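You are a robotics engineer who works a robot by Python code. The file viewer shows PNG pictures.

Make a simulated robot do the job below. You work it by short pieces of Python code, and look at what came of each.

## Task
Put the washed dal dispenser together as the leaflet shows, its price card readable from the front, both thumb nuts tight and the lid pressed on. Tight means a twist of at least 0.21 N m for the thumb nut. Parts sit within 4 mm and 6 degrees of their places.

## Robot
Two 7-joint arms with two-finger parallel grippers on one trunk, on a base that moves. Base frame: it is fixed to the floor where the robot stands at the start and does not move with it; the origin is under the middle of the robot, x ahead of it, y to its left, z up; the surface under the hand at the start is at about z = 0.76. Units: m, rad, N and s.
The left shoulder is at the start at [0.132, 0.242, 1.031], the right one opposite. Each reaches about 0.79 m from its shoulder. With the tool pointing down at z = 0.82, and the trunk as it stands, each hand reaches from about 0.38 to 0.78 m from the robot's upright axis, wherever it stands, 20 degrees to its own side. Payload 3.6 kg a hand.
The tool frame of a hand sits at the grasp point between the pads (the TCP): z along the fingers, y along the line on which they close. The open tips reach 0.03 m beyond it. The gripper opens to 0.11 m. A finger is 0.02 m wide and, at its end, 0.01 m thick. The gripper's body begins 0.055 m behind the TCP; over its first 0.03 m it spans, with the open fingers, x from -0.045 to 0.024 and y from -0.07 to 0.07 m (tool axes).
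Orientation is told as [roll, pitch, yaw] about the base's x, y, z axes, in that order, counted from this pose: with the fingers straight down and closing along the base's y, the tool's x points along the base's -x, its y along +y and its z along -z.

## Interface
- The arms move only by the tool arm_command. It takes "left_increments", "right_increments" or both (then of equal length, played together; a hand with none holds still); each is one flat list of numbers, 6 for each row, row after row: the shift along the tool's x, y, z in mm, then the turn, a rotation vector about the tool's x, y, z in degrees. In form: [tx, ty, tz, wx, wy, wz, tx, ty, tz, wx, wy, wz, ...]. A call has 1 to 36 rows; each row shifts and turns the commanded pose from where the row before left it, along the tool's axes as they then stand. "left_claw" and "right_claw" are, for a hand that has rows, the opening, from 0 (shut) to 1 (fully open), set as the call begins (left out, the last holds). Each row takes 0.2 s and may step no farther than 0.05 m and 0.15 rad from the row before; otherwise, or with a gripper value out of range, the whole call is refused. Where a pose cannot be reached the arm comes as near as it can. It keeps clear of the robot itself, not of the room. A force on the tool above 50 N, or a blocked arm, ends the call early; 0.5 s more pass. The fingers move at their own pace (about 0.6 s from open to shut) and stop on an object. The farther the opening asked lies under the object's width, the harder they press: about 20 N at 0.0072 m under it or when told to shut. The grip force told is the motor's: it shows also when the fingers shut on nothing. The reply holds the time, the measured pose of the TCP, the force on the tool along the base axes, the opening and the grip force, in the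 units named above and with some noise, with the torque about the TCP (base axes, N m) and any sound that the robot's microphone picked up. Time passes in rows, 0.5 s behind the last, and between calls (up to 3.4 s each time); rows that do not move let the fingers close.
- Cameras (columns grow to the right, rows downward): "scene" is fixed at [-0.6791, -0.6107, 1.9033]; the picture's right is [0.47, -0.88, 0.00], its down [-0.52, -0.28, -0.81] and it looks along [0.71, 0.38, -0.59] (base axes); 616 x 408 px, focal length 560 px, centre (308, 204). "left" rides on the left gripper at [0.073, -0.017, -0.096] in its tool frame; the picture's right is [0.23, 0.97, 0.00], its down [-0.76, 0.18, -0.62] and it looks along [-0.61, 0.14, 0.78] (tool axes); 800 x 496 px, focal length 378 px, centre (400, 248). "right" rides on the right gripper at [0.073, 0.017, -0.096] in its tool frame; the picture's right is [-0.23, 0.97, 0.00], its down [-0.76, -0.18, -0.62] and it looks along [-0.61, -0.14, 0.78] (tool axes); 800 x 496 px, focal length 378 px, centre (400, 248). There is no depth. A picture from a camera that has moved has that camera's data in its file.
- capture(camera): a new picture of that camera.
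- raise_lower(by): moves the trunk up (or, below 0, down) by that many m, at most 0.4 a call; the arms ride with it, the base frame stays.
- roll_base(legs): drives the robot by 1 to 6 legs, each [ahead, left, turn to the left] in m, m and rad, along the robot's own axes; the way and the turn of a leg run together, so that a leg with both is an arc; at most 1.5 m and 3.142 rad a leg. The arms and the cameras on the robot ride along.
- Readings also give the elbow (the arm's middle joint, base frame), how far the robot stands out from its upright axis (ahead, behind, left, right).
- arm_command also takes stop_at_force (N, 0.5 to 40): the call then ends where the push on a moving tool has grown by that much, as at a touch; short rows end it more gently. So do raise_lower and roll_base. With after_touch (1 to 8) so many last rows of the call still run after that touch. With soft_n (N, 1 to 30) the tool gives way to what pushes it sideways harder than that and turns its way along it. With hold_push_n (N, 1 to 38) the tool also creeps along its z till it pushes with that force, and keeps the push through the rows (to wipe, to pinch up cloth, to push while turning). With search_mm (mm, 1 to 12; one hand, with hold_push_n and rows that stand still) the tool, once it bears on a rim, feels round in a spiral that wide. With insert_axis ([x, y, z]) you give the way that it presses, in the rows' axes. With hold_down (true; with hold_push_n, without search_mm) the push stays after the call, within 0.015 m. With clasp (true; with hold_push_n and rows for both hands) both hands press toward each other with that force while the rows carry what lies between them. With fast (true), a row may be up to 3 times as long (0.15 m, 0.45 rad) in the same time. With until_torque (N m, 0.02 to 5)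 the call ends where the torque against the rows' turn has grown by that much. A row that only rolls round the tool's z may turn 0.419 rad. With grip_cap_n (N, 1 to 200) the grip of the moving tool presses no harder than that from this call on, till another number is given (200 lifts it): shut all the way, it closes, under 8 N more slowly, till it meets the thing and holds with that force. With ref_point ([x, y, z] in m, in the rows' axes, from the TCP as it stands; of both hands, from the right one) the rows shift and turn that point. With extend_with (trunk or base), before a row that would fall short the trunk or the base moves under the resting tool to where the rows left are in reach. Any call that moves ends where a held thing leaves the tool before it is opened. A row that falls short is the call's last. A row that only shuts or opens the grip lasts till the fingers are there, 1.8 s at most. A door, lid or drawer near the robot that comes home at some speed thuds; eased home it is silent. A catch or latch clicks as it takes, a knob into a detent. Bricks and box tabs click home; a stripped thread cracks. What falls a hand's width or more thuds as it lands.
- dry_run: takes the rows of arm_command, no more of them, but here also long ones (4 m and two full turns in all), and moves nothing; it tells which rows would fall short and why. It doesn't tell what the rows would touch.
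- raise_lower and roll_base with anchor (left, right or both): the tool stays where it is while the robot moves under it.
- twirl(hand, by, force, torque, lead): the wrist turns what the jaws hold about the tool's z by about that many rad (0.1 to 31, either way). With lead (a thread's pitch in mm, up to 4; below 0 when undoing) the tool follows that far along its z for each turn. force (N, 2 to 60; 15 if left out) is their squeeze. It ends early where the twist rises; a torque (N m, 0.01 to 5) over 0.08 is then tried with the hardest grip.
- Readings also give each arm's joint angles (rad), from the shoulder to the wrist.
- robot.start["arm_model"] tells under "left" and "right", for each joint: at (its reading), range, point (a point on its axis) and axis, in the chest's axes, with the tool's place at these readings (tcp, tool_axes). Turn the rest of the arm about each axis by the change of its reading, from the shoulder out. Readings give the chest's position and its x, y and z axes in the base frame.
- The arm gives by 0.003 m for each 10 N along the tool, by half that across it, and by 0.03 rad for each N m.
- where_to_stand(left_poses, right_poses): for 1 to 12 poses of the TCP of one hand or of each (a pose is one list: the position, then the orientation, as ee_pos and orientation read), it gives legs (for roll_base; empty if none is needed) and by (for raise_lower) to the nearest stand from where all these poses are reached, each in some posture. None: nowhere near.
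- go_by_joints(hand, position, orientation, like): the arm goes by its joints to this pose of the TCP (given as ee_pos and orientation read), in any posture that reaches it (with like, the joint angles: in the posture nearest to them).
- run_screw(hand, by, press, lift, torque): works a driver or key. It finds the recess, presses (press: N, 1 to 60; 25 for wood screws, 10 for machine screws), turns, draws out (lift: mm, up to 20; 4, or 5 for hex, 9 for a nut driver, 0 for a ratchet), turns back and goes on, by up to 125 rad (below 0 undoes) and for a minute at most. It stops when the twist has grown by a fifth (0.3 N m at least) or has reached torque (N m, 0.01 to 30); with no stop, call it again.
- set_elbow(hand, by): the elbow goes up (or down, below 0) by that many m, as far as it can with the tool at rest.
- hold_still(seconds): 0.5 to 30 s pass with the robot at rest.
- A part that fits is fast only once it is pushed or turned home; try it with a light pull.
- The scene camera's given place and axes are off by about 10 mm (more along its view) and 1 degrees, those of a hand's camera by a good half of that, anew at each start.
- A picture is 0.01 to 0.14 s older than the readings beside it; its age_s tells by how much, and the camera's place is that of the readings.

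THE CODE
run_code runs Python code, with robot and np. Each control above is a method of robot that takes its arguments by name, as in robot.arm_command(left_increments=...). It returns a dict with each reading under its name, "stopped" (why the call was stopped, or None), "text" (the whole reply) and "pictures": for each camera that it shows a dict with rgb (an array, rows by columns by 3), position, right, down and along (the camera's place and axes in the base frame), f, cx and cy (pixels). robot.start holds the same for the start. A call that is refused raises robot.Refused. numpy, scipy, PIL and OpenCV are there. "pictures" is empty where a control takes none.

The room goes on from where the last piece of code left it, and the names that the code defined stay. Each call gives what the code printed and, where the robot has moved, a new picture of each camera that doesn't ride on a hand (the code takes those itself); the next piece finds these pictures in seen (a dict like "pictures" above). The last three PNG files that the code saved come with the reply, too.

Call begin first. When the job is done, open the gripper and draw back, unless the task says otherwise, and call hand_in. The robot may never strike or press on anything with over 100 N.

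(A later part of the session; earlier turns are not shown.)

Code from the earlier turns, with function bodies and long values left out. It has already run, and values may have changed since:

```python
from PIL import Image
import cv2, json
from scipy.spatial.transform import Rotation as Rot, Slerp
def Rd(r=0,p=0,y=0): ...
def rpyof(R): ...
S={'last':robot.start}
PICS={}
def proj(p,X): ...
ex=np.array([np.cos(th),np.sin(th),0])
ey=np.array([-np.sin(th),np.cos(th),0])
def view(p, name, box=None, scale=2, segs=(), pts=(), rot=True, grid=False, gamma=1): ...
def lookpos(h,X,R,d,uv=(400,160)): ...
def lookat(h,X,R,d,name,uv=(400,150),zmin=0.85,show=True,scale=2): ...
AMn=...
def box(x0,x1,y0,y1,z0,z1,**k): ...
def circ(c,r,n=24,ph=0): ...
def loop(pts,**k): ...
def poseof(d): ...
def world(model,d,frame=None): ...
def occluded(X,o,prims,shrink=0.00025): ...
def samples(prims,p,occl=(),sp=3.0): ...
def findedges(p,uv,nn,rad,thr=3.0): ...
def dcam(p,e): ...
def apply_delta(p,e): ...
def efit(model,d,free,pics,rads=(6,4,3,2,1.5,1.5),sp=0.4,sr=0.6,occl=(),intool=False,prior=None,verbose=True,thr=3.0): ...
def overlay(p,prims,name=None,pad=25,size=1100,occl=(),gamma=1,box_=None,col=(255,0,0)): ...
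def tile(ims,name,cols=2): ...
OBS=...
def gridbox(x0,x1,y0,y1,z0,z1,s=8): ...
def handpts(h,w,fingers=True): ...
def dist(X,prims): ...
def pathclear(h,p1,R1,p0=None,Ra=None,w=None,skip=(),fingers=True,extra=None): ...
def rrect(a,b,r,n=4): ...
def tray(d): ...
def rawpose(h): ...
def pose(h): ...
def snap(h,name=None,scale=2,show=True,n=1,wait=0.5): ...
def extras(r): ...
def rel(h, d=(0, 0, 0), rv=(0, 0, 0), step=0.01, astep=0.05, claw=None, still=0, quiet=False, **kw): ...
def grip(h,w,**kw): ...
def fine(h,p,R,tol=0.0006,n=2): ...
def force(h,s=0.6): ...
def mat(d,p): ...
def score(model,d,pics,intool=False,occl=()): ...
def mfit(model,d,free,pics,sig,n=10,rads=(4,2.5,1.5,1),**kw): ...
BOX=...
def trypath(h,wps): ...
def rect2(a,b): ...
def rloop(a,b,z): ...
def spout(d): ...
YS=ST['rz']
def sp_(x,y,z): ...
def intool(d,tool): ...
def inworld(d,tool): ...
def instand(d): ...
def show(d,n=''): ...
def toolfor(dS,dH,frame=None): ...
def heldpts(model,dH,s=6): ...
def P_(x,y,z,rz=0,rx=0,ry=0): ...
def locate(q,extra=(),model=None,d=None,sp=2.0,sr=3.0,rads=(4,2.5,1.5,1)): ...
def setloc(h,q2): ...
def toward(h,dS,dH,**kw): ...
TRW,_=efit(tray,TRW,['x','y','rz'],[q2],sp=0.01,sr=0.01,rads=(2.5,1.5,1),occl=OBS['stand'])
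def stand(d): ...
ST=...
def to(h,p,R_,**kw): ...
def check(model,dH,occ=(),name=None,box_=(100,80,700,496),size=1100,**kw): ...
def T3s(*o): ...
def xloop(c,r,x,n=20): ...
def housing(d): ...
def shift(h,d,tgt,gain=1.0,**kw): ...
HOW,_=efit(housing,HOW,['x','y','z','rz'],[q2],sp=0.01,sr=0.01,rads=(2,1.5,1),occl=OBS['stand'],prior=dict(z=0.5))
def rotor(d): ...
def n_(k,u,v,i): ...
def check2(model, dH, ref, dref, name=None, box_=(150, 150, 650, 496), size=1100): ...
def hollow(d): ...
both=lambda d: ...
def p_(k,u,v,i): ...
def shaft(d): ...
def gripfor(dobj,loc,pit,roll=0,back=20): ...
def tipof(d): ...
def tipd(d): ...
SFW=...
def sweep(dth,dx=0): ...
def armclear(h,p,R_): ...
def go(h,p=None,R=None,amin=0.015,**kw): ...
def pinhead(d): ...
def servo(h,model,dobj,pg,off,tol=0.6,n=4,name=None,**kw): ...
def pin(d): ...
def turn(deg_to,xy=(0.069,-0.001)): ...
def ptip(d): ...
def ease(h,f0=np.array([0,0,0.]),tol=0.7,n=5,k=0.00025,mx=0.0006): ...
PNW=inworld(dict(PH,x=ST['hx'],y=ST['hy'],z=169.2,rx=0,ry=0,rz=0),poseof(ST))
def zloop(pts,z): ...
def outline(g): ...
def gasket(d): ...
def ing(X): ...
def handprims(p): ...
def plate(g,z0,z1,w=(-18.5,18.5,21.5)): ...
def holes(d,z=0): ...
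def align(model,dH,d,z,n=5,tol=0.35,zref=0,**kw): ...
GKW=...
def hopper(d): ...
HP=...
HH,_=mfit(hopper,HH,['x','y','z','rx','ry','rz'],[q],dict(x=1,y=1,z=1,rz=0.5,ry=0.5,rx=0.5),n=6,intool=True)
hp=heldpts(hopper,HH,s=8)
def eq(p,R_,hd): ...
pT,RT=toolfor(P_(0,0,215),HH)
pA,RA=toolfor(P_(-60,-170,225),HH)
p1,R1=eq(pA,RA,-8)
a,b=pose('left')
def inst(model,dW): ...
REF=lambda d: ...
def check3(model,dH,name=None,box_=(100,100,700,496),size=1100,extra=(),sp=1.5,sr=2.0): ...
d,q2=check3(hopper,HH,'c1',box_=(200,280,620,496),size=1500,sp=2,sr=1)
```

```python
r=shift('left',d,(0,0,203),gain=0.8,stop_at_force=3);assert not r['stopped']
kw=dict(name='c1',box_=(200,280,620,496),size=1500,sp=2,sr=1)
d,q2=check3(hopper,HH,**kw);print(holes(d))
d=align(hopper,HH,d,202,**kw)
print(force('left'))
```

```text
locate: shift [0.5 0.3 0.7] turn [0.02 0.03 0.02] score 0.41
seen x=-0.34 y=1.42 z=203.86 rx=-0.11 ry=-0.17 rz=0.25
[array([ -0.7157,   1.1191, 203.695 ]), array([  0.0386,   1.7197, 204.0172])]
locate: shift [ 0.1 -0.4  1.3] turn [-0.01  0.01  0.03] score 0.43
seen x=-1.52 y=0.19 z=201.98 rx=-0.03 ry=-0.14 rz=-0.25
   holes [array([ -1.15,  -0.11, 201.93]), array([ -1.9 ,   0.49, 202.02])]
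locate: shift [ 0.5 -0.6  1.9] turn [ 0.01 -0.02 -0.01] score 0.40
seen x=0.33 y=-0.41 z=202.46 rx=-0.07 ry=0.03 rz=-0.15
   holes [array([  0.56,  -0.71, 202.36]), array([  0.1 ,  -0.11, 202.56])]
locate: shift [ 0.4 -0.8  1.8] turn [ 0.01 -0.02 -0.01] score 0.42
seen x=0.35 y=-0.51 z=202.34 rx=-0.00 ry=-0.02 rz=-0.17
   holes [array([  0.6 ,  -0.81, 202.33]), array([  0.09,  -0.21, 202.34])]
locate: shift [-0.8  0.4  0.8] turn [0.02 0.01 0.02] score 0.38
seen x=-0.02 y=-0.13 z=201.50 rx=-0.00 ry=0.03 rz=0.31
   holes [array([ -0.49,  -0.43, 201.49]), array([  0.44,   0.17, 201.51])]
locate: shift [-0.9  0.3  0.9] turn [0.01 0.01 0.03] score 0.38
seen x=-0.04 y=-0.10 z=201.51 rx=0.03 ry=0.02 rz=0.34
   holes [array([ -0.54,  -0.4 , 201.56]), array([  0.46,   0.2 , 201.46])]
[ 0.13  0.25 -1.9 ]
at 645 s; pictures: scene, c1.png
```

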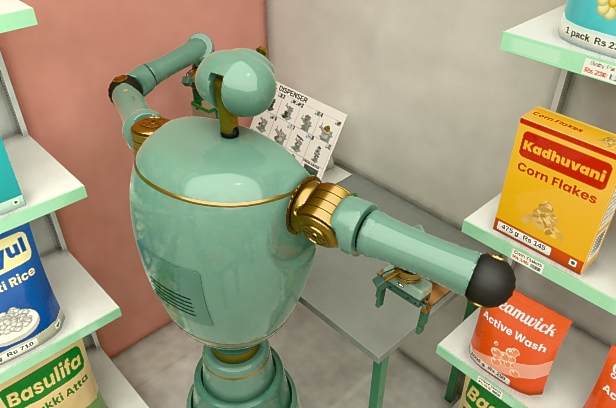

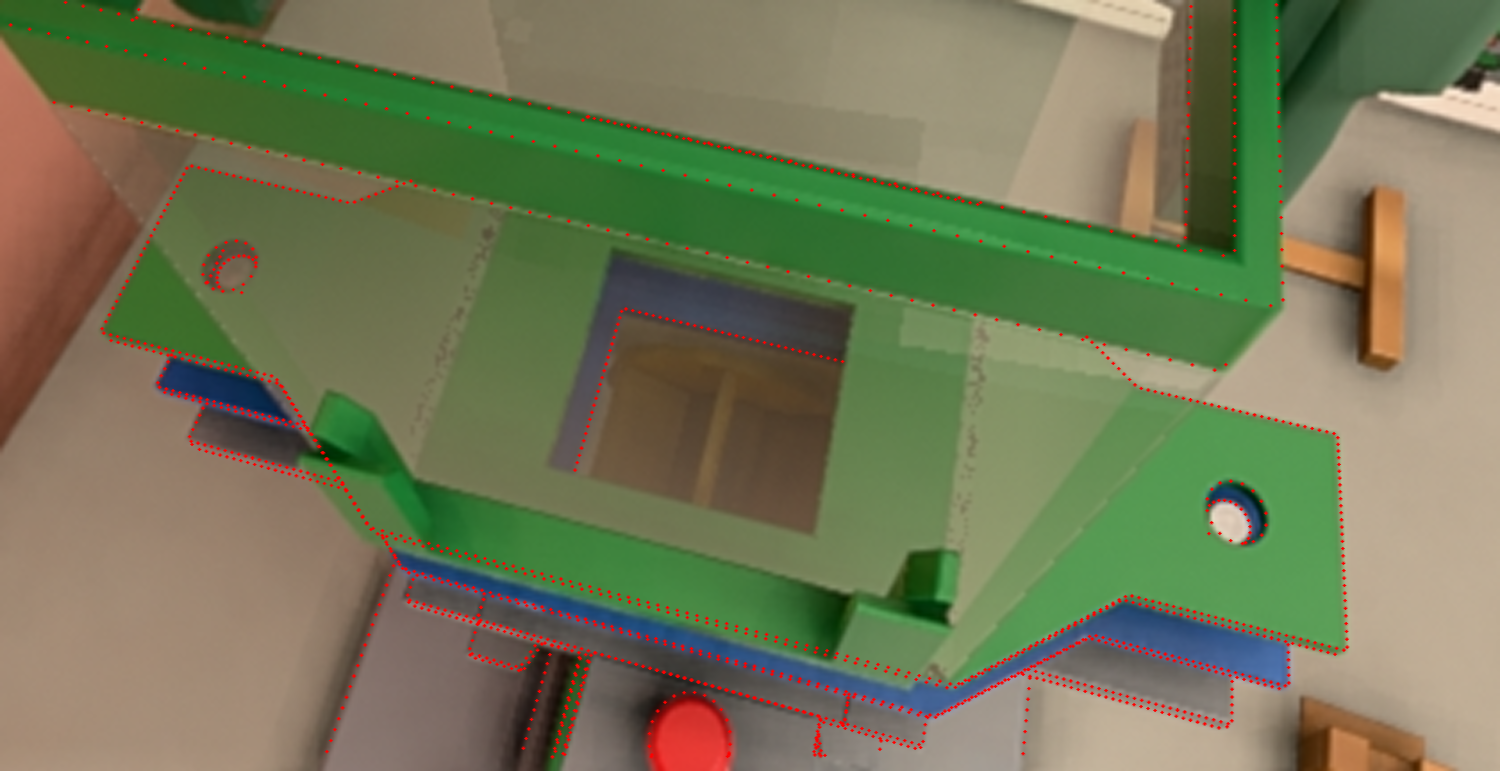

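```python
r=rel('left',(0,0,-0.010),step=0.001,stop_at_force=2.5,still=1)
d,q2=check3(hopper,HH,**kw);print(holes(d));print(force('left'))
```

```text
left t 648.0 pos [0.6143, 0.4398, 1.0913] rpy [ -0.2  -0.1 -13.8] F [0.2, 0.0, -1.9] T [-0.05, 0.0, -0.02] w 0.0899 gf 17.9 stopped: None
locate: shift [ 0.  -0.1  0.7] turn [0.02 0.01 0.03] score 0.39
seen x=-0.06 y=0.19 z=191.84 rx=-0.01 ry=0.05 rz=0.30
[array([ -0.5051,  -0.1114, 191.8258]), array([  0.3877,   0.4896, 191.8493])]
[ 0.   -0.34 -2.19]
at 649 s; pictures: scene, c1.png
```

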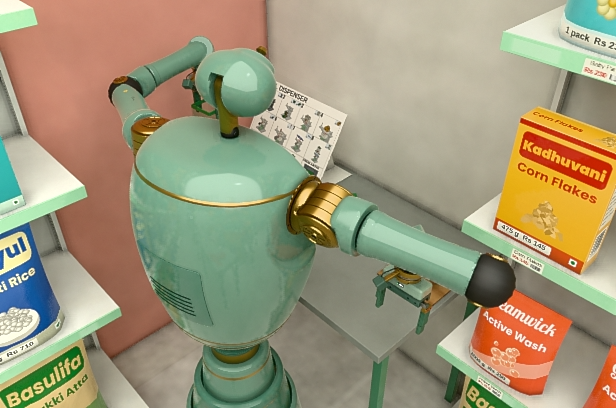

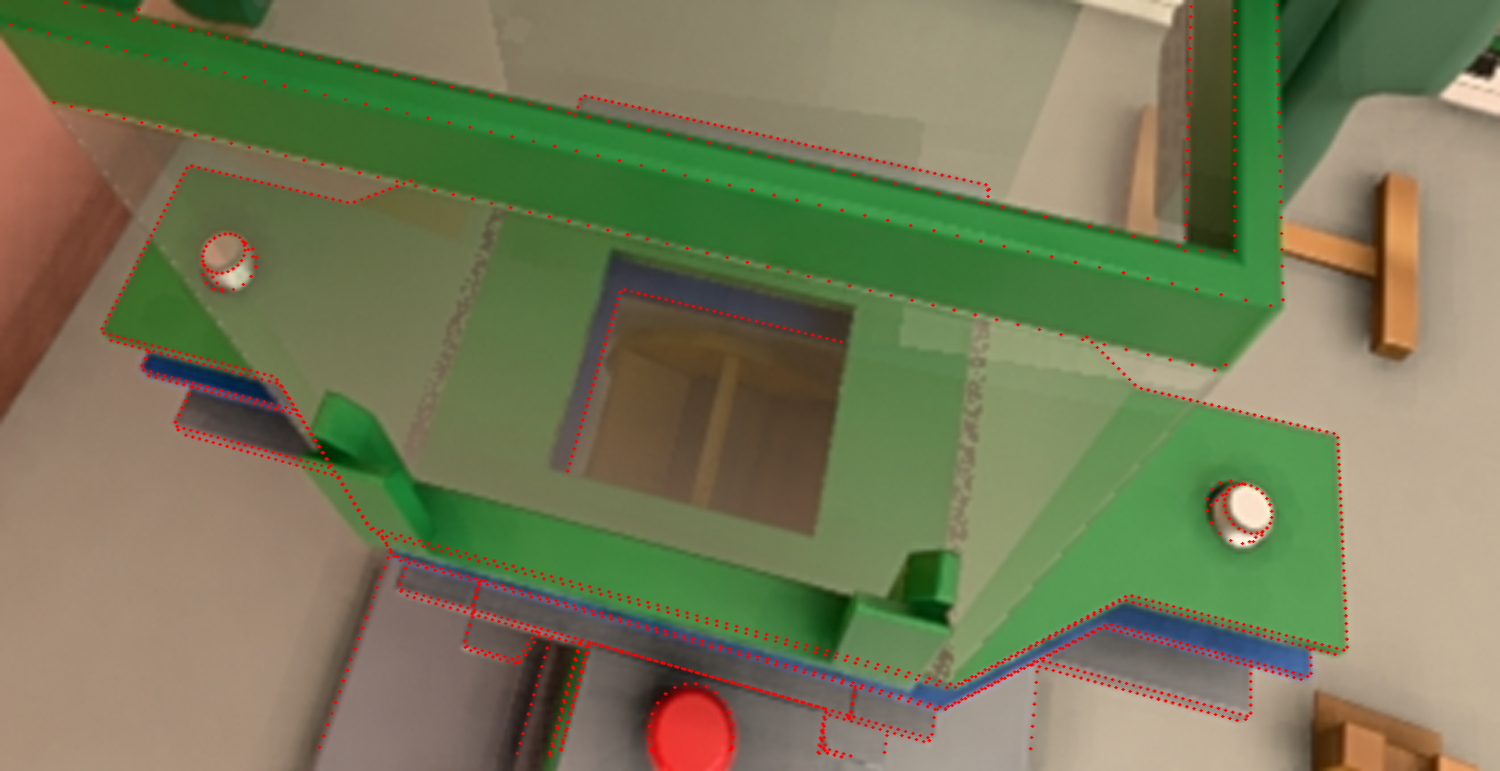

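```python
r=rel('left',(0,0,-0.018),step=0.001,stop_at_force=4,still=1)
d,q2=check3(hopper,HH,**kw);print(holes(d));print(force('left'))
```

```text
left t 653.3 pos [0.6149, 0.4416, 1.0775] rpy [ -0.2  -0.1 -13.9] F [-1.0, -0.7, -0.3] T [0.01, 0.05, -0.04] w 0.0899 gf 17.9 stopped: stopped in row 18 (left hand): the force on the tool changed by as much as was asked; the commanded pose now lies on the row's line, as far along as the tool got
   | stopped in row 18 (left hand): the force on the tool changed by as much as was asked; the commanded pose now lies on the row's line, as far along as the tool got
locate: shift [-0.5 -0.4  1.4] turn [ 0.01  0.01 -0.  ] score 0.44
seen x=0.30 y=0.75 z=178.10 rx=-0.01 ry=0.09 rz=0.22
[array([ -0.037 ,   0.4513, 178.0816]), array([  0.6316,   1.0513, 178.1102])]
[-0.36  0.19 -1.26]
at 654 s; pictures: scene, c1.png
```

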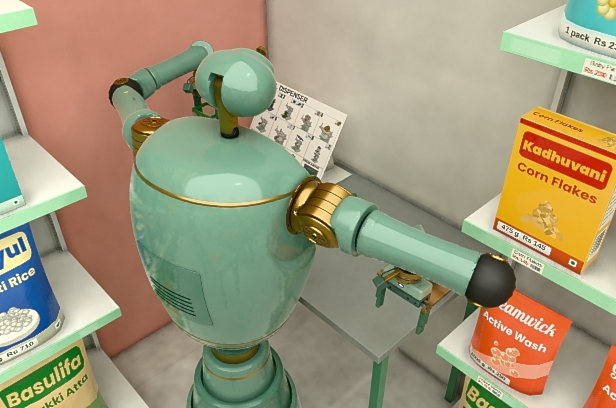

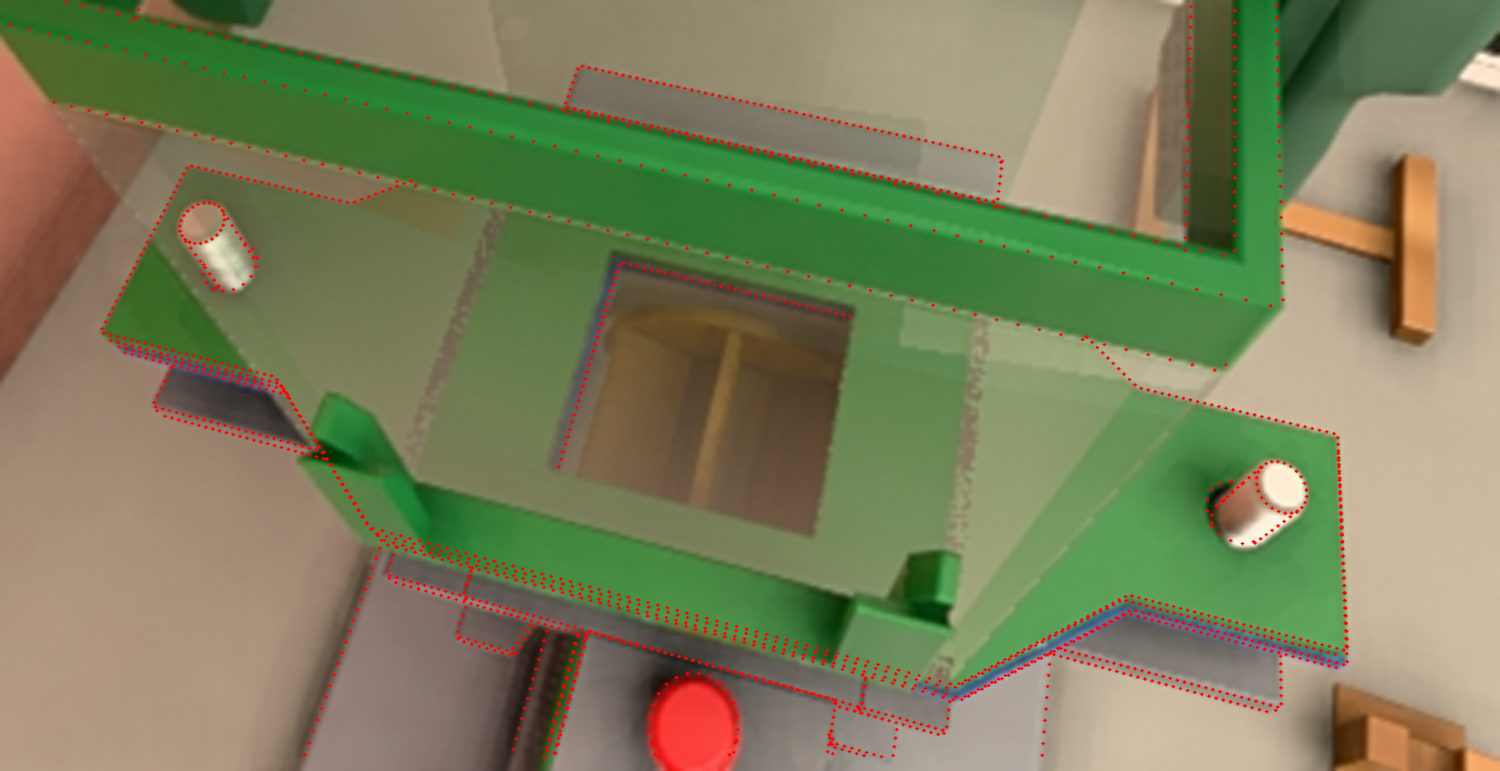

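```python
r=rel('left',poseof(ST)[1]@np.array([-0.0002,-0.0005,-0.0011]),step=0.0005,still=2)
d,q2=check3(hopper,HH,**kw);print(force('left'))
```

```text
left t 655.4 pos [0.6137, 0.4401, 1.0773] rpy [ -0.2  -0.3 -13.7] F [1.0, 1.6, 3.2] T [-0.04, -0.06, 0.02] w 0.0899 gf 17.9 stopped: None
locate: shift [-0.3  0.5  1.6] turn [ 0.01 -0.02 -0.01] score 0.40
seen x=-0.30 y=0.68 z=178.32 rx=0.04 ry=-0.25 rz=0.31
[0.57 1.04 3.24]
at 657 s; pictures: scene, c1.png
```

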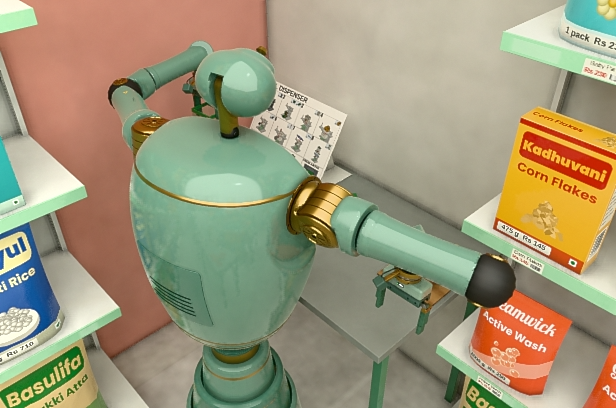

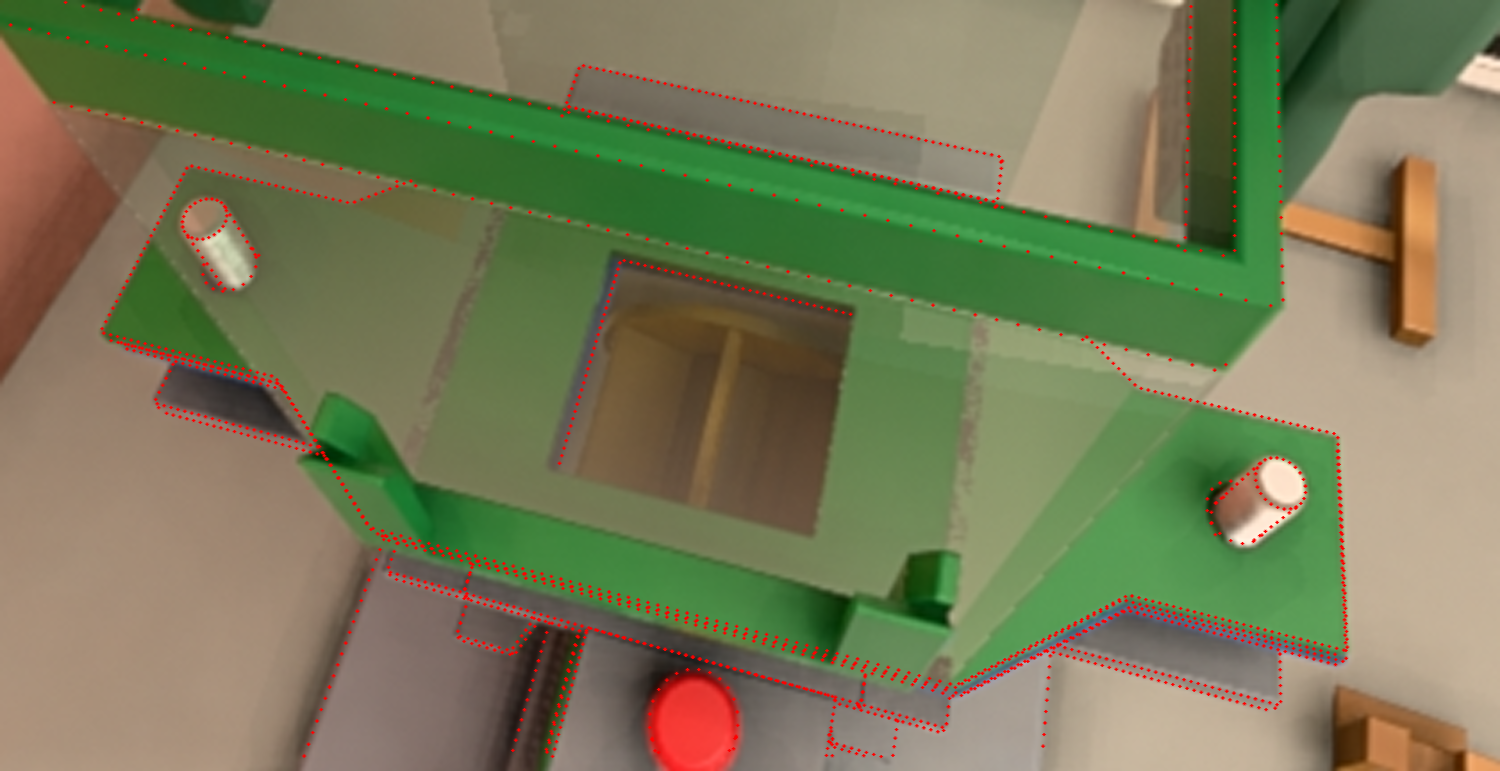

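```python
rel('left',(0,0,0.0005),still=1,quiet=True)
grip('left',0.11)
r=rel('left',(0,0,0.055),step=0.006,stop_at_force=3,still=1);assert not r['stopped']
HPW=inworld(dict(HP,**P_(0,0.4,177.5,0.2)),poseof(ST));show(HPW)
def hopperS(d):
    o=hopper(d);k=dict(use=False)
    return o+[box(-33,33,-44.3,44.3,3,140,**k),box(-44,-33,-35,35,22,75,**k)]
OBS['hopper']=world(hopperS,HPW)
for pit in (-30,-40,-50):
  for yw in (0,-20,-40):
    R_=Rd(0,pit,YS+yw) if abs(YS)>1 else Rd(0,pit,np.degrees(YS)+yw)
    p,c=lookpos('left',sp_(-20,0,215),R_,0.22,(400,170))
    m=pathclear('left',p,R_,p,R_);k=min(m,key=lambda k:m[k][0])
    print(pit,yw,p.round(3),c.round(3),k,m[k],round(armclear('left',p,R_),3));trypath('left',[(p,R_)])
print(YS)
```

```text
left t 658.4 pos [0.6136, 0.4397, 1.0769] rpy [ -0.2  -0.2 -13.7] F [0.9, 0.3, 0.6] T [0.01, 0.01, -0.04] w 0.1099 gf 0.0 stopped: None
left t 661.1 pos [0.6135, 0.4412, 1.1309] rpy [ -0.3  -0.3 -14.1] F [0.0, -0.1, 0.0] T [-0.02, 0.04, 0.0] w 0.1099 gf 0.0 stopped: None
 x=614.02 y=439.34 z=937.50 rx=0.00 ry=0.00 rz=-14.01
-30 0 [0.522 0.458 1.055] [0.413 0.467 1.097] hopper (25.7, [-10.0, 65.0, 30.0]) 0.103
[0.522 0.458 1.055] ok True min clear 0.153 margin 0.52 elbow [0.153 0.545 1.276] [ 1.3   1.8  -1.39  2.    1.78 -1.    0.37]
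-30 -20 [0.531 0.481 1.055] [0.432 0.527 1.097] hopper (20.0, [-10.0, 55.0, 30.0]) 0.116
[0.531 0.481 1.055] ok True min clear 0.166 margin 0.62 elbow [0.168 0.545 1.272] [ 1.27  1.75 -1.36  1.76  2.18 -1.08 -0.28]
-30 -40 [0.548 0.501 1.055] [0.47  0.578 1.097] hopper (26.1, [-10.0, 55.0, 30.0]) 0.066
[0.548 0.501 1.055] ok True min clear 0.173 margin 0.40 elbow [0.208 0.541 1.257] [ 1.22  1.62 -1.27  1.46  2.46 -1.38 -0.71]
-40 0 [0.51  0.461 1.041] [0.395 0.471 1.064] hopper (35.1, [-10.0, 65.0, 30.0]) 0.075
[0.51  0.461 1.041] ok True min clear 0.125 margin 0.45 elbow [0.124 0.543 1.283] [ 1.29  1.9  -1.53  2.06  1.62 -0.62  0.26]
-40 -20 [0.521 0.489 1.041] [0.417 0.538 1.064] hopper (25.3, [-10.0, 55.0, 30.0]) 0.094
[0.521 0.489 1.041] ok True min clear 0.144 margin 0.51 elbow [0.144 0.545 1.275] [ 1.3   1.83 -1.53  1.77  2.35 -0.82 -0.63]
-40 -40 [0.54  0.511 1.041] [0.459 0.593 1.064] hopper (32.2, [-10.0, 55.0, 30.0]) 0.042
[0.54  0.511 1.041] ok True min clear 0.171 margin 0.15 elbow [0.197 0.542 1.259] [ 1.19  1.65 -1.37  1.39  2.71 -1.25 -1.02]
-50 0 [0.5   0.463 1.025] [0.383 0.474 1.028] hopper (42.8, [-10.0, 65.0, 30.0]) 0.06
[0.5   0.463 1.025] ok True min clear 0.110 margin 0.43 elbow [0.107 0.541 1.283] [ 1.29  1.95 -1.71  2.08  1.4  -0.25  0.19]
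-50 -20 [0.512 0.494 1.025] [0.406 0.545 1.028] hopper (32.5, [-10.0, 55.0, 30.0]) 0.079
[0.512 0.494 1.025] ok True min clear 0.129 margin 0.20 elbow [0.129 0.545 1.264] [ 1.44  1.86 -1.77  1.73  2.66 -0.67 -1.08]
-50 -40 [0.535 0.519 1.025] [0.452 0.603 1.028] shelves (20.6, [42.0, 42.0, -240.0]) 0.022
[0.535 0.519 1.025] ok False min clear 0.154 margin 0.00 elbow [0.193 0.543 1.242] [ 1.79  1.65 -2.06  1.29  2.86 -1.26 -1.26]
-14.200226868791493
at 661 s; pictures: scene
```

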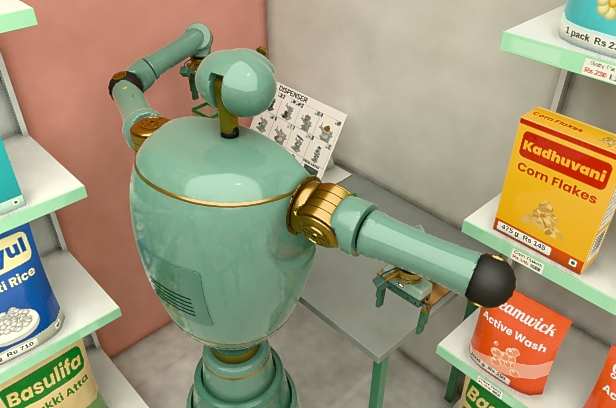

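```python
go('left',sp_(-105,0,375),Rd(0,-15,YS),quiet=True)
lookat('left',sp_(-20,0,200),Rd(0,-32,YS),0.225,'w2',uv=(400,190),scale=2)
q2=locate(PICS['w2'],OBS['spout']+world(hopper,HPW),model=REF,d=ST,sp=2,sr=1);PICS['w2c']=q2
HP2,_=efit(hopper,HPW,['x','y','z','rx','ry','rz'],[q2],sp=0.01,sr=0.01,rads=(3,2,1.5,1));show(instand(HP2))
```

```text
left t 665.8 pos [0.5083, 0.4573, 1.0292] rpy [  0.1 -32.1 -14.2] F [-1.3, -0.6, -1.0] T [-0.02, 0.01, 0.0] w 0.1099 gf 0.0 stopped: None
   elbow [0.1373 0.5453 1.2632] 0.137 q [1.473, 1.836, -1.639, 2.037, 1.667, -0.894, 0.358]
locate: shift [-0.5  0.2 -0.2] turn [-0.01  0.01 -0.02] score 0.40
n 311 med 0.16 x=613.67(0.33) y=439.27(0.16) z=936.62(0.20) rx=0.02(0.16) ry=0.51(0.17) rz=-13.91(0.27)
 x=-0.32 y=0.24 z=176.62 rx=0.02 ry=0.51 rz=0.30
at 666 s; pictures: scene, w2.png
```

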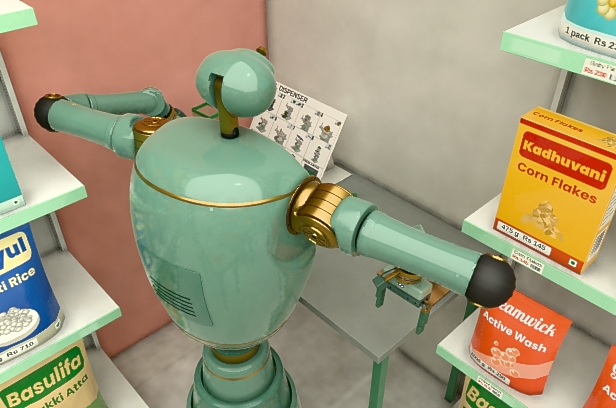

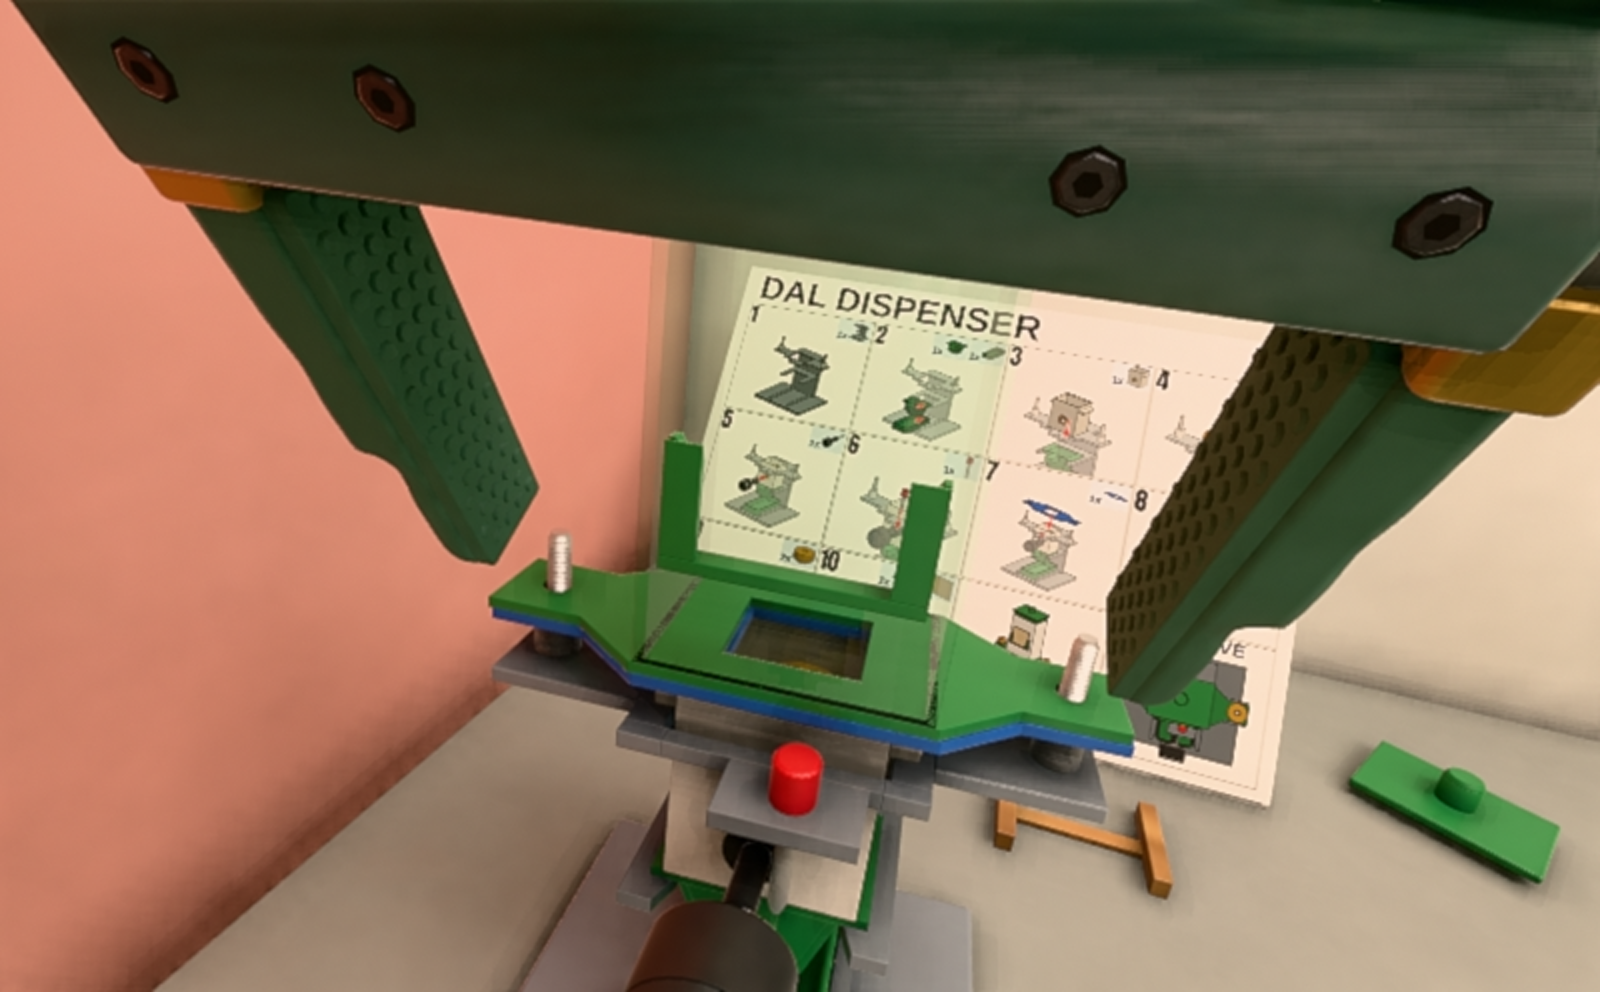

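```python
HPW=inworld(dict(HP,**P_(-0.2,0.3,176.9,0.25)),poseof(ST));OBS['hopper']=world(hopperS,HPW)
print(BOX)
for k in ['table','leaflet','shelves','lid','board','tube']:
    for pr in OBS[k]:
        V=pr['V'];t,R_=poseof(ST);Vs=(V-t)@R_*1000;print(k,Vs.min(0).round(),Vs.max(0).round())
print(robot.start['text'][:3000])
```

```text
[(array([-2.   ,  0.445,  1.04 ]), array([-0.04 ,  0.9  ,  1.097])), (array([-2.  ,  0.47,  1.04]), array([-0.18,  0.9 ,  1.6 ])), (array([-2.   ,  0.445,  1.49 ]), array([-0.04,  0.9 ,  1.55])), (array([ 0.515, -2.   ,  1.04 ]), array([ 1.   , -0.29 ,  1.097])), (array([ 0.545, -2.   ,  1.04 ]), array([ 1.  , -0.35,  1.6 ])), (array([ 0.515, -2.   ,  1.49 ]), array([ 1.  , -0.29,  1.55])), (array([-2.  ,  0.84,  0.  ]), array([2, 2, 3])), (array([ 0.87, -2.  ,  0.  ]), array([2, 2, 3]))]
table [-206. -903.  -25.] [432. 230.   0.]
leaflet [ 211. -286.    0.] [387. 140. 276.]
shelves [-1950.  -129.   280.] [-460.  433.  337.]
shelves [-1948.   -94.   280.] [-600.  433.  840.]
shelves [-1950.  -129.   730.] [-460.  433.  790.]
shelves [  -86. -2147.   280.] [ 488. -904.  337.]
shelves [  -56. -2147.   280.] [ 484. -966.  840.]
shelves [  -86. -2147.   730.] [ 488. -904.  790.]
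shelves [-1920.   112.  -760.] [1657. 1530. 1240.]
shelves [  268. -2222.  -760.] [1657. 1353. 1240.]
lid [ 188. -455.    1.] [ 312. -331.   13.]
lid [ 238. -405.    1.] [ 262. -381.   31.]
board [  19. -884.    1.] [ 189. -677.    8.]
board [ 146. -818.    1.] [ 164. -751.   65.]
board [  96. -744.    8.] [ 126. -714.   24.]
board [  99. -840.    8.] [ 129. -810.   24.]
tube [  45. -783.    6.] [  58. -769.   51.]
time_s: 0.0
left_ee_pos: [0.505, 0.2105, 1.0482]
left_orientation: [0.0, 0.001, 0.004]
left_force: [-0.2, 0.3, 0.0]
left_torque: [-0.02, 0.0, 0.03]
left_grip_width: 0.1102
left_grasp_force: 0.0
left_joint angles: [2.505, 0.757, -1.712, 1.758, 2.843, -2.206, 1.798]
left_elbow: [0.3337, 0.4341, 1.1684]
right_ee_pos: [0.3997, -0.0993, 1.0743]
right_orientation: [0.002, 0.003, 0.001]
right_force: [0.0, 0.8, -1.1]
right_torque: [-0.01, 0.01, -0.03]
right_grip_width: 0.1102
right_grasp_force: 0.1
right_joint angles: [2.531, 0.541, -1.482, 1.958, -1.637, 2.143, -2.388]
right_elbow: [0.3556, -0.3771, 1.2039]
trunk travel left (down, up): [-0.15, 0.613]
robot x, y, heading: [-0.0007, 0.0007, 0.005]
stands out: [0.56, 0.27, 0.504, 0.438]
chest position: [0.1131, 0.0001, 1.0371]
chest axes: [[0.9497, 0.0, -0.3132], [0.0, 1.0, 0.0], [0.3132, 0.0, 0.9497]]
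at 666 s; pictures: none, as the robot has not moved
```

```python
def Rn(psi,tau,up_=False):
    R_=Rd(0,-tau,YS+psi)
    return R_@Rot.from_euler('z',180,degrees=True).as_matrix() if up_ else R_
def nutpose(side,psi,tau,up_=False,zb=180.5,gap=1.5,adv=3):
    # lowest fingertip corner 'gap' above the nut's bottom zb and 'adv' mm past the nut's axis
    R_=Rn(psi,tau,up_);c=np.array([-10 if up_ else 10,0,30])/1000
    f=Rot.from_euler('z',YS+psi,degrees=True).apply([1,0,0])
    return sp_(0,side*86.2,zb+gap)+f*adv/1000-R_@c,R_
near=[k for k in ('stand','hopper','housing','shaft','pin','spout','tray','leaflet','table')]
for side in (-1,1):
  for up_ in (False,True):
    for tau in (20,30,40,50,60,70):
        s=''
        for psi in range(-120,151,15):
            p,R_=nutpose(side,psi,tau,up_)
            Hn=handpts('left',0.04,False);X=p+Hn@R_.T
            Fg=np.vstack([gridbox(-10,10,s_*20,s_*36,-55,12,7) for s_ in(1,-1)])/1000
            X=np.vstack([X,p+Fg@R_.T])
            m=min(dist(X,OBS[k]).min() for k in near);w=dist(X,OBS['shelves']).min()
            s+='%4s'%('.' if m<0.0 else ('w' if w<0.015 else int(min(m*1000,99))))
        print(side,'up' if up_ else 'dn',tau,s)
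    print('        ',''.join('%4d'%p for p in range(-120,151,15)))
```

```text
-1 dn 20    .   .   .   .   .   .   .   .   .   .   .   .   .   5  16   5   .   .   .
-1 dn 30    .   .   .   .   .   .   .   .   .   .   .   .   9  16  16  16   9   .   .
-1 dn 40    .   .   .   .   .   .   .   .   .   .   1  11  15  15  15  15  15  11   1
-1 dn 50    .   .   .   .   .   .   .   .   .   5   9  13  13  13  13  13  13  13  10
-1 dn 60    .   .   .   .   .   .   .   .   6   8  10  10  10  10  10  10  10  10  10
-1 dn 70    .   .   .   .   .   .   .   .   6   7   7   8   7   7   7   7   7   7   7
         -120-105 -90 -75 -60 -45 -30 -15   0  15  30  45  60  75  90 105 120 135 150
-1 up 20    .   .   .   .   .   .   .   .   .   .   .   .   .   .   .   .   .   .   .
-1 up 30    .   .   .   .   .   .   .   .   .   .   .   .   .   .   2   2   2   8   2
-1 up 40    .   .   .   .   .   .   .   .   .   1   3   7   8  15  15  15  15  12   7
-1 up 50    .   .   .   .   .   .   .   .   2   6   9  13  13  13  13  13  13  13  10
-1 up 60    .   .   .   .   .   .   .   .   3   8  10  10  10  10  10  10  10  10  10
-1 up 70    .   .   .   .   .   .   .   .   6   7   7   8   7   7   7   7   7   7   7
         -120-105 -90 -75 -60 -45 -30 -15   0  15  30  45  60  75  90 105 120 135 150
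1 dn 20    .   w   w   5   .   .   .   .   .   .   .   .   .   .   .   .   .   .   .
1 dn 30    w   w   w   w   w   .   .   .   .   .   .   .   .   .   .   .   .   .   .
1 dn 40    w   w   w   w   w   w   1   .   .   .   .   .   .   .   .   .   .   .   .
1 dn 50    w   w   w   w   w   w   w   4   .   .   .   .   .   .   .   .   .   .   .
1 dn 60    w   w   w   w   w   w   w   7   5   .   .   .   .   .   .   .   .   .   .
1 dn 70    w   w   w   w   w   w   w   7   5   .   .   .   .   .   .   .   .   .   .
         -120-105 -90 -75 -60 -45 -30 -15   0  15  30  45  60  75  90 105 120 135 150
1 up 20    .   .   .   .   .   .   .   .   .   .   .   .   .   .   .   .   .   .   .
1 up 30    .   .   w   w   w   w   2   .   .   .   .   .   .   .   .   .   .   .   .
1 up 40    w   w   w   w   w   w   7   4   .   .   .   .   .   .   .   .   .   .   .
1 up 50    w   w   w   w   w   w   w   6   4   .   .   .   .   .   .   .   .   .   .
1 up 60    w   w   w   w   w   w   w   7   5   .   .   .   .   .   .   .   .   .   .
1 up 70    w   w   w   w   w   w   w   7   5   .   .   .   .   .   .   .   .   .   .
         -120-105 -90 -75 -60 -45 -30 -15   0  15  30  45  60  75  90 105 120 135 150
at 666 s; pictures: none, as the robot has not moved
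```

```python
ks=['a1','a2','a3','v1','v3','v2','v4','v6','b1','b2','b3','c1','c2','b4','d1','d2','d3','e1','e2','e3']
ims=[]
for k in ks:
    im=view(PICS[k],None,scale=0.6);cv2.putText(im,k,(5,25),0,0.9,(255,255,0),2);ims.append(im)
tile(ims,'all',cols=4)
print(OBS['table'][0]['V']@np.c_[ex,ey,[0,0,1]])
print(pose('right'),S['last']['right_joint angles'])
```

```text
[[ 0.302 -0.263  0.735]
 [ 0.86  -0.263  0.735]
 [ 0.86   0.831  0.735]
 [ 0.302  0.831  0.735]
 [ 0.302 -0.263  0.76 ]
 [ 0.86  -0.263  0.76 ]
 [ 0.86   0.831  0.76 ]
 [ 0.302  0.831  0.76 ]]
(array([ 0.2372, -0.3745,  0.9179]), array([[-0.9499,  0.2939, -0.1067],
       [ 0.2928,  0.9558,  0.0266],
       [ 0.1098, -0.006 , -0.9939]])) [0.45, 1.578, -1.042, 2.449, -2.428, 1.421, -2.421]
at 666 s; pictures: all.png
```

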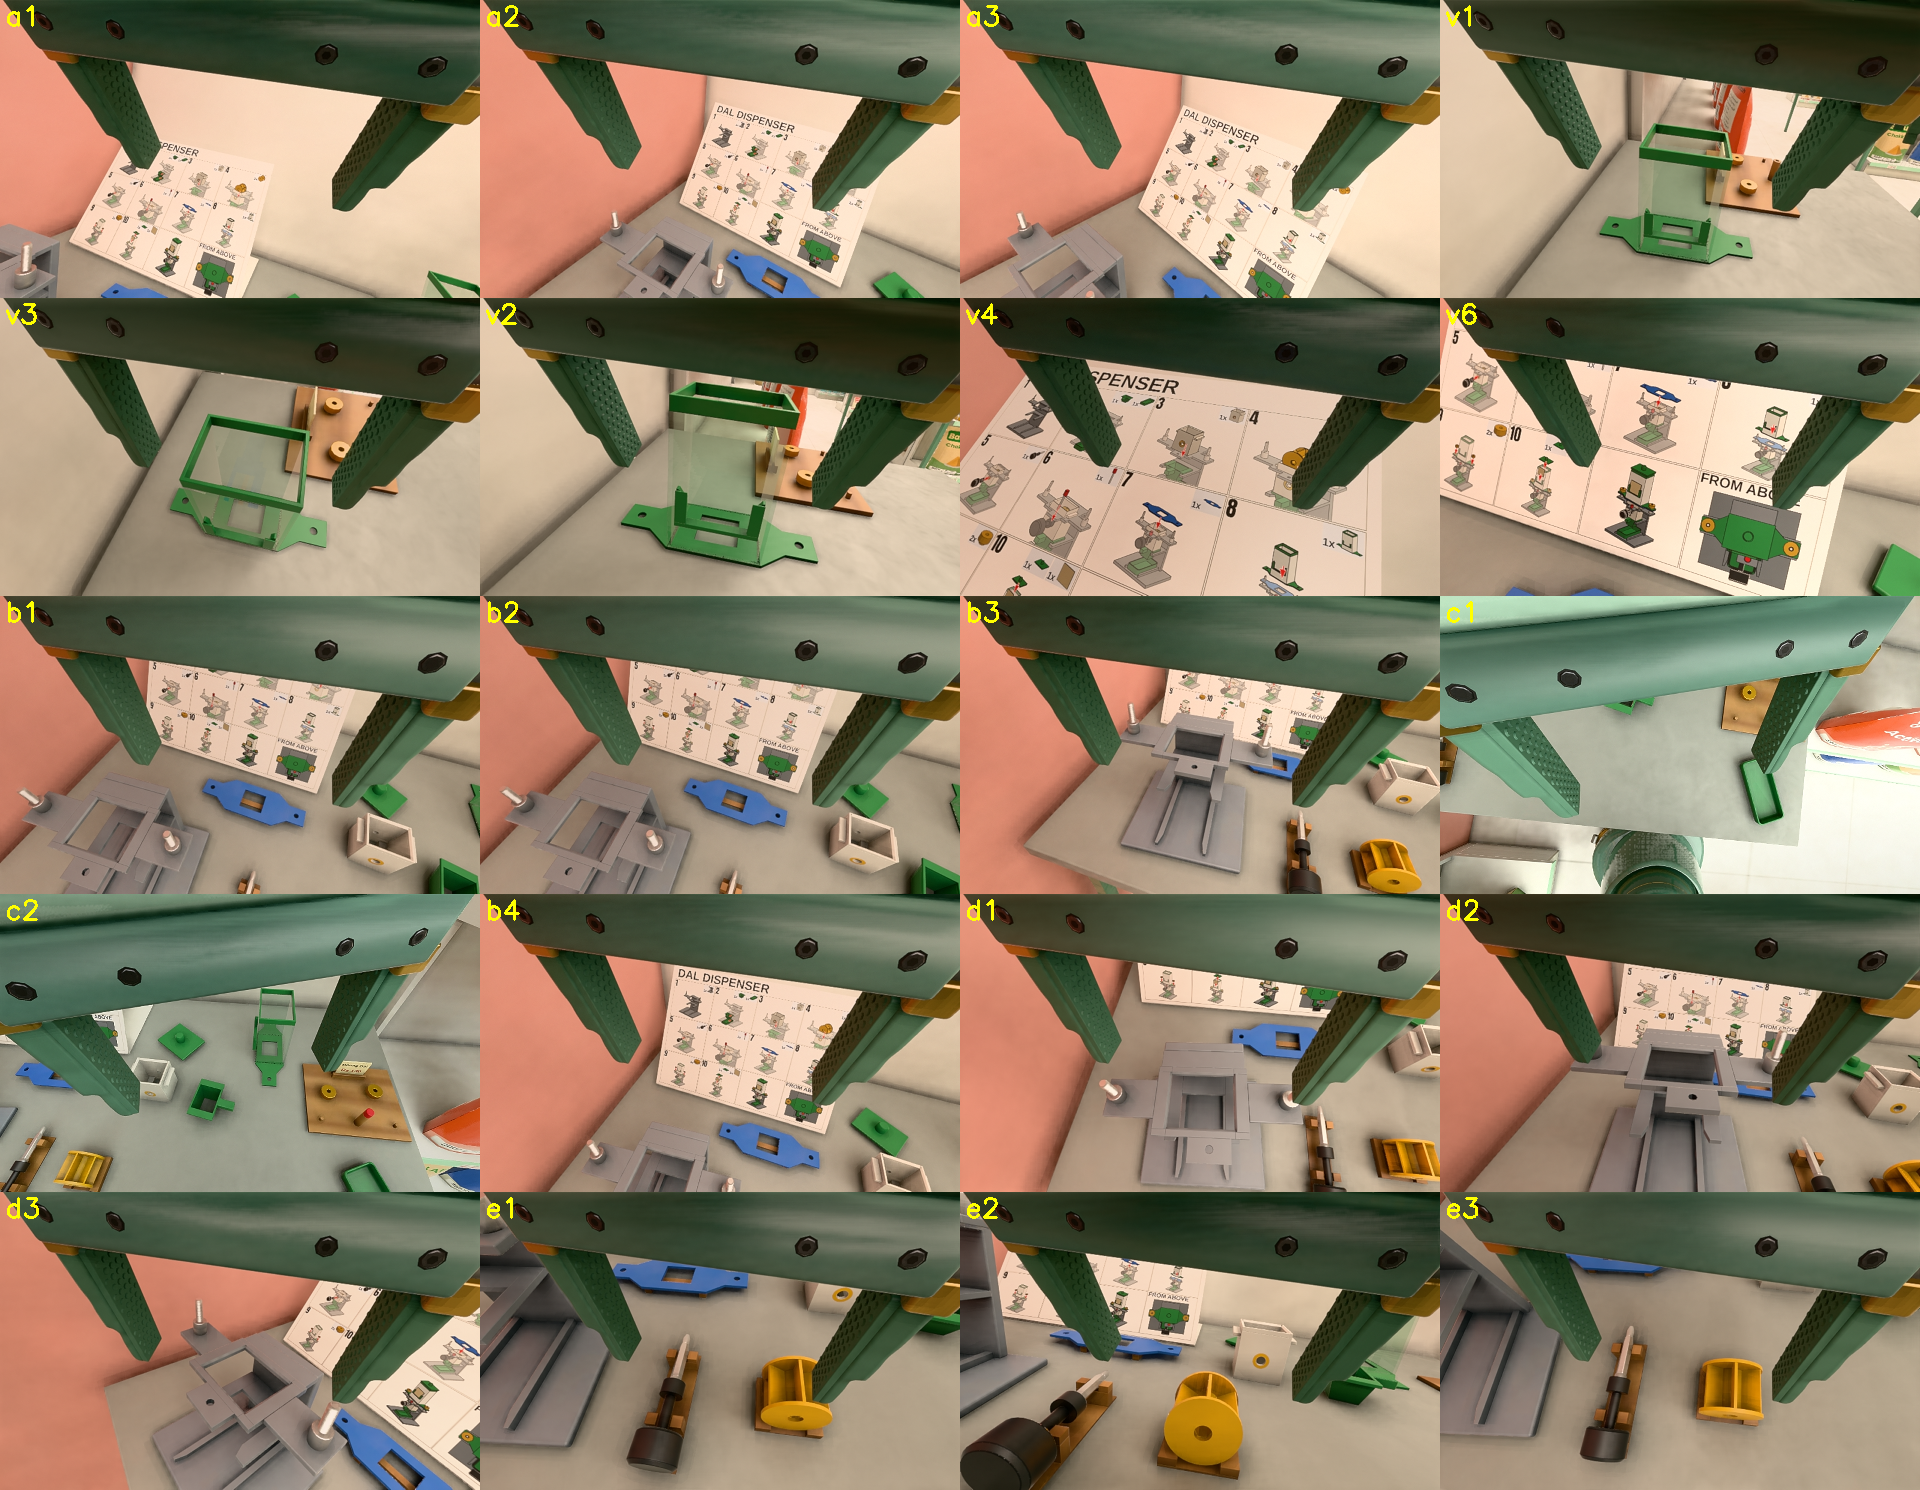

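```python
def W_(u,v,z): return u*ex+v*ey+np.array([0,0,z])
def segs_wall(v0,u0):
    return [(W_(u0,v0,z),W_(u0,v0,z+0.05),(255,0,0)) for z in np.arange(0.7,1.3,0.1)]
ims=[]
for k in ['a2','a3','b4','w2']:
    sg=[]
    for v0,c in ((0.84,(255,0,0)),(0.88,(0,160,0)),(0.92,(0,0,255))):
        sg+=[(W_(0.88,v0,z),W_(0.88,v0,z+0.02),c) for z in np.arange(0.76,1.2,0.04)]
    ims.append(view(PICS[k],None,box=(200,100,520,400),scale=2.6,segs=sg))
tile(ims,'corner',cols=2)
sc=seen['scene'];im=cv2.resize(sc['rgb'],None,fx=3,fy=3,interpolation=cv2.INTER_CUBIC)
for v0,c in ((0.84,(255,0,0)),(0.88,(0,160,0)),(0.92,(0,0,255))):
    for u in np.arange(-0.1,0.9,0.03): cv2.circle(im,tuple((proj(sc,W_(u,v0,0))*3).astype(int).tolist()),2,c,-1)
    for z in np.arange(0.76,2,0.03): cv2.circle(im,tuple((proj(sc,W_(0.88,v0,z))*3).astype(int).tolist()),2,c,-1)
Image.fromarray(im).save('scw.png')
```

```text
at 666 s; pictures: corner.png, scw.png
```

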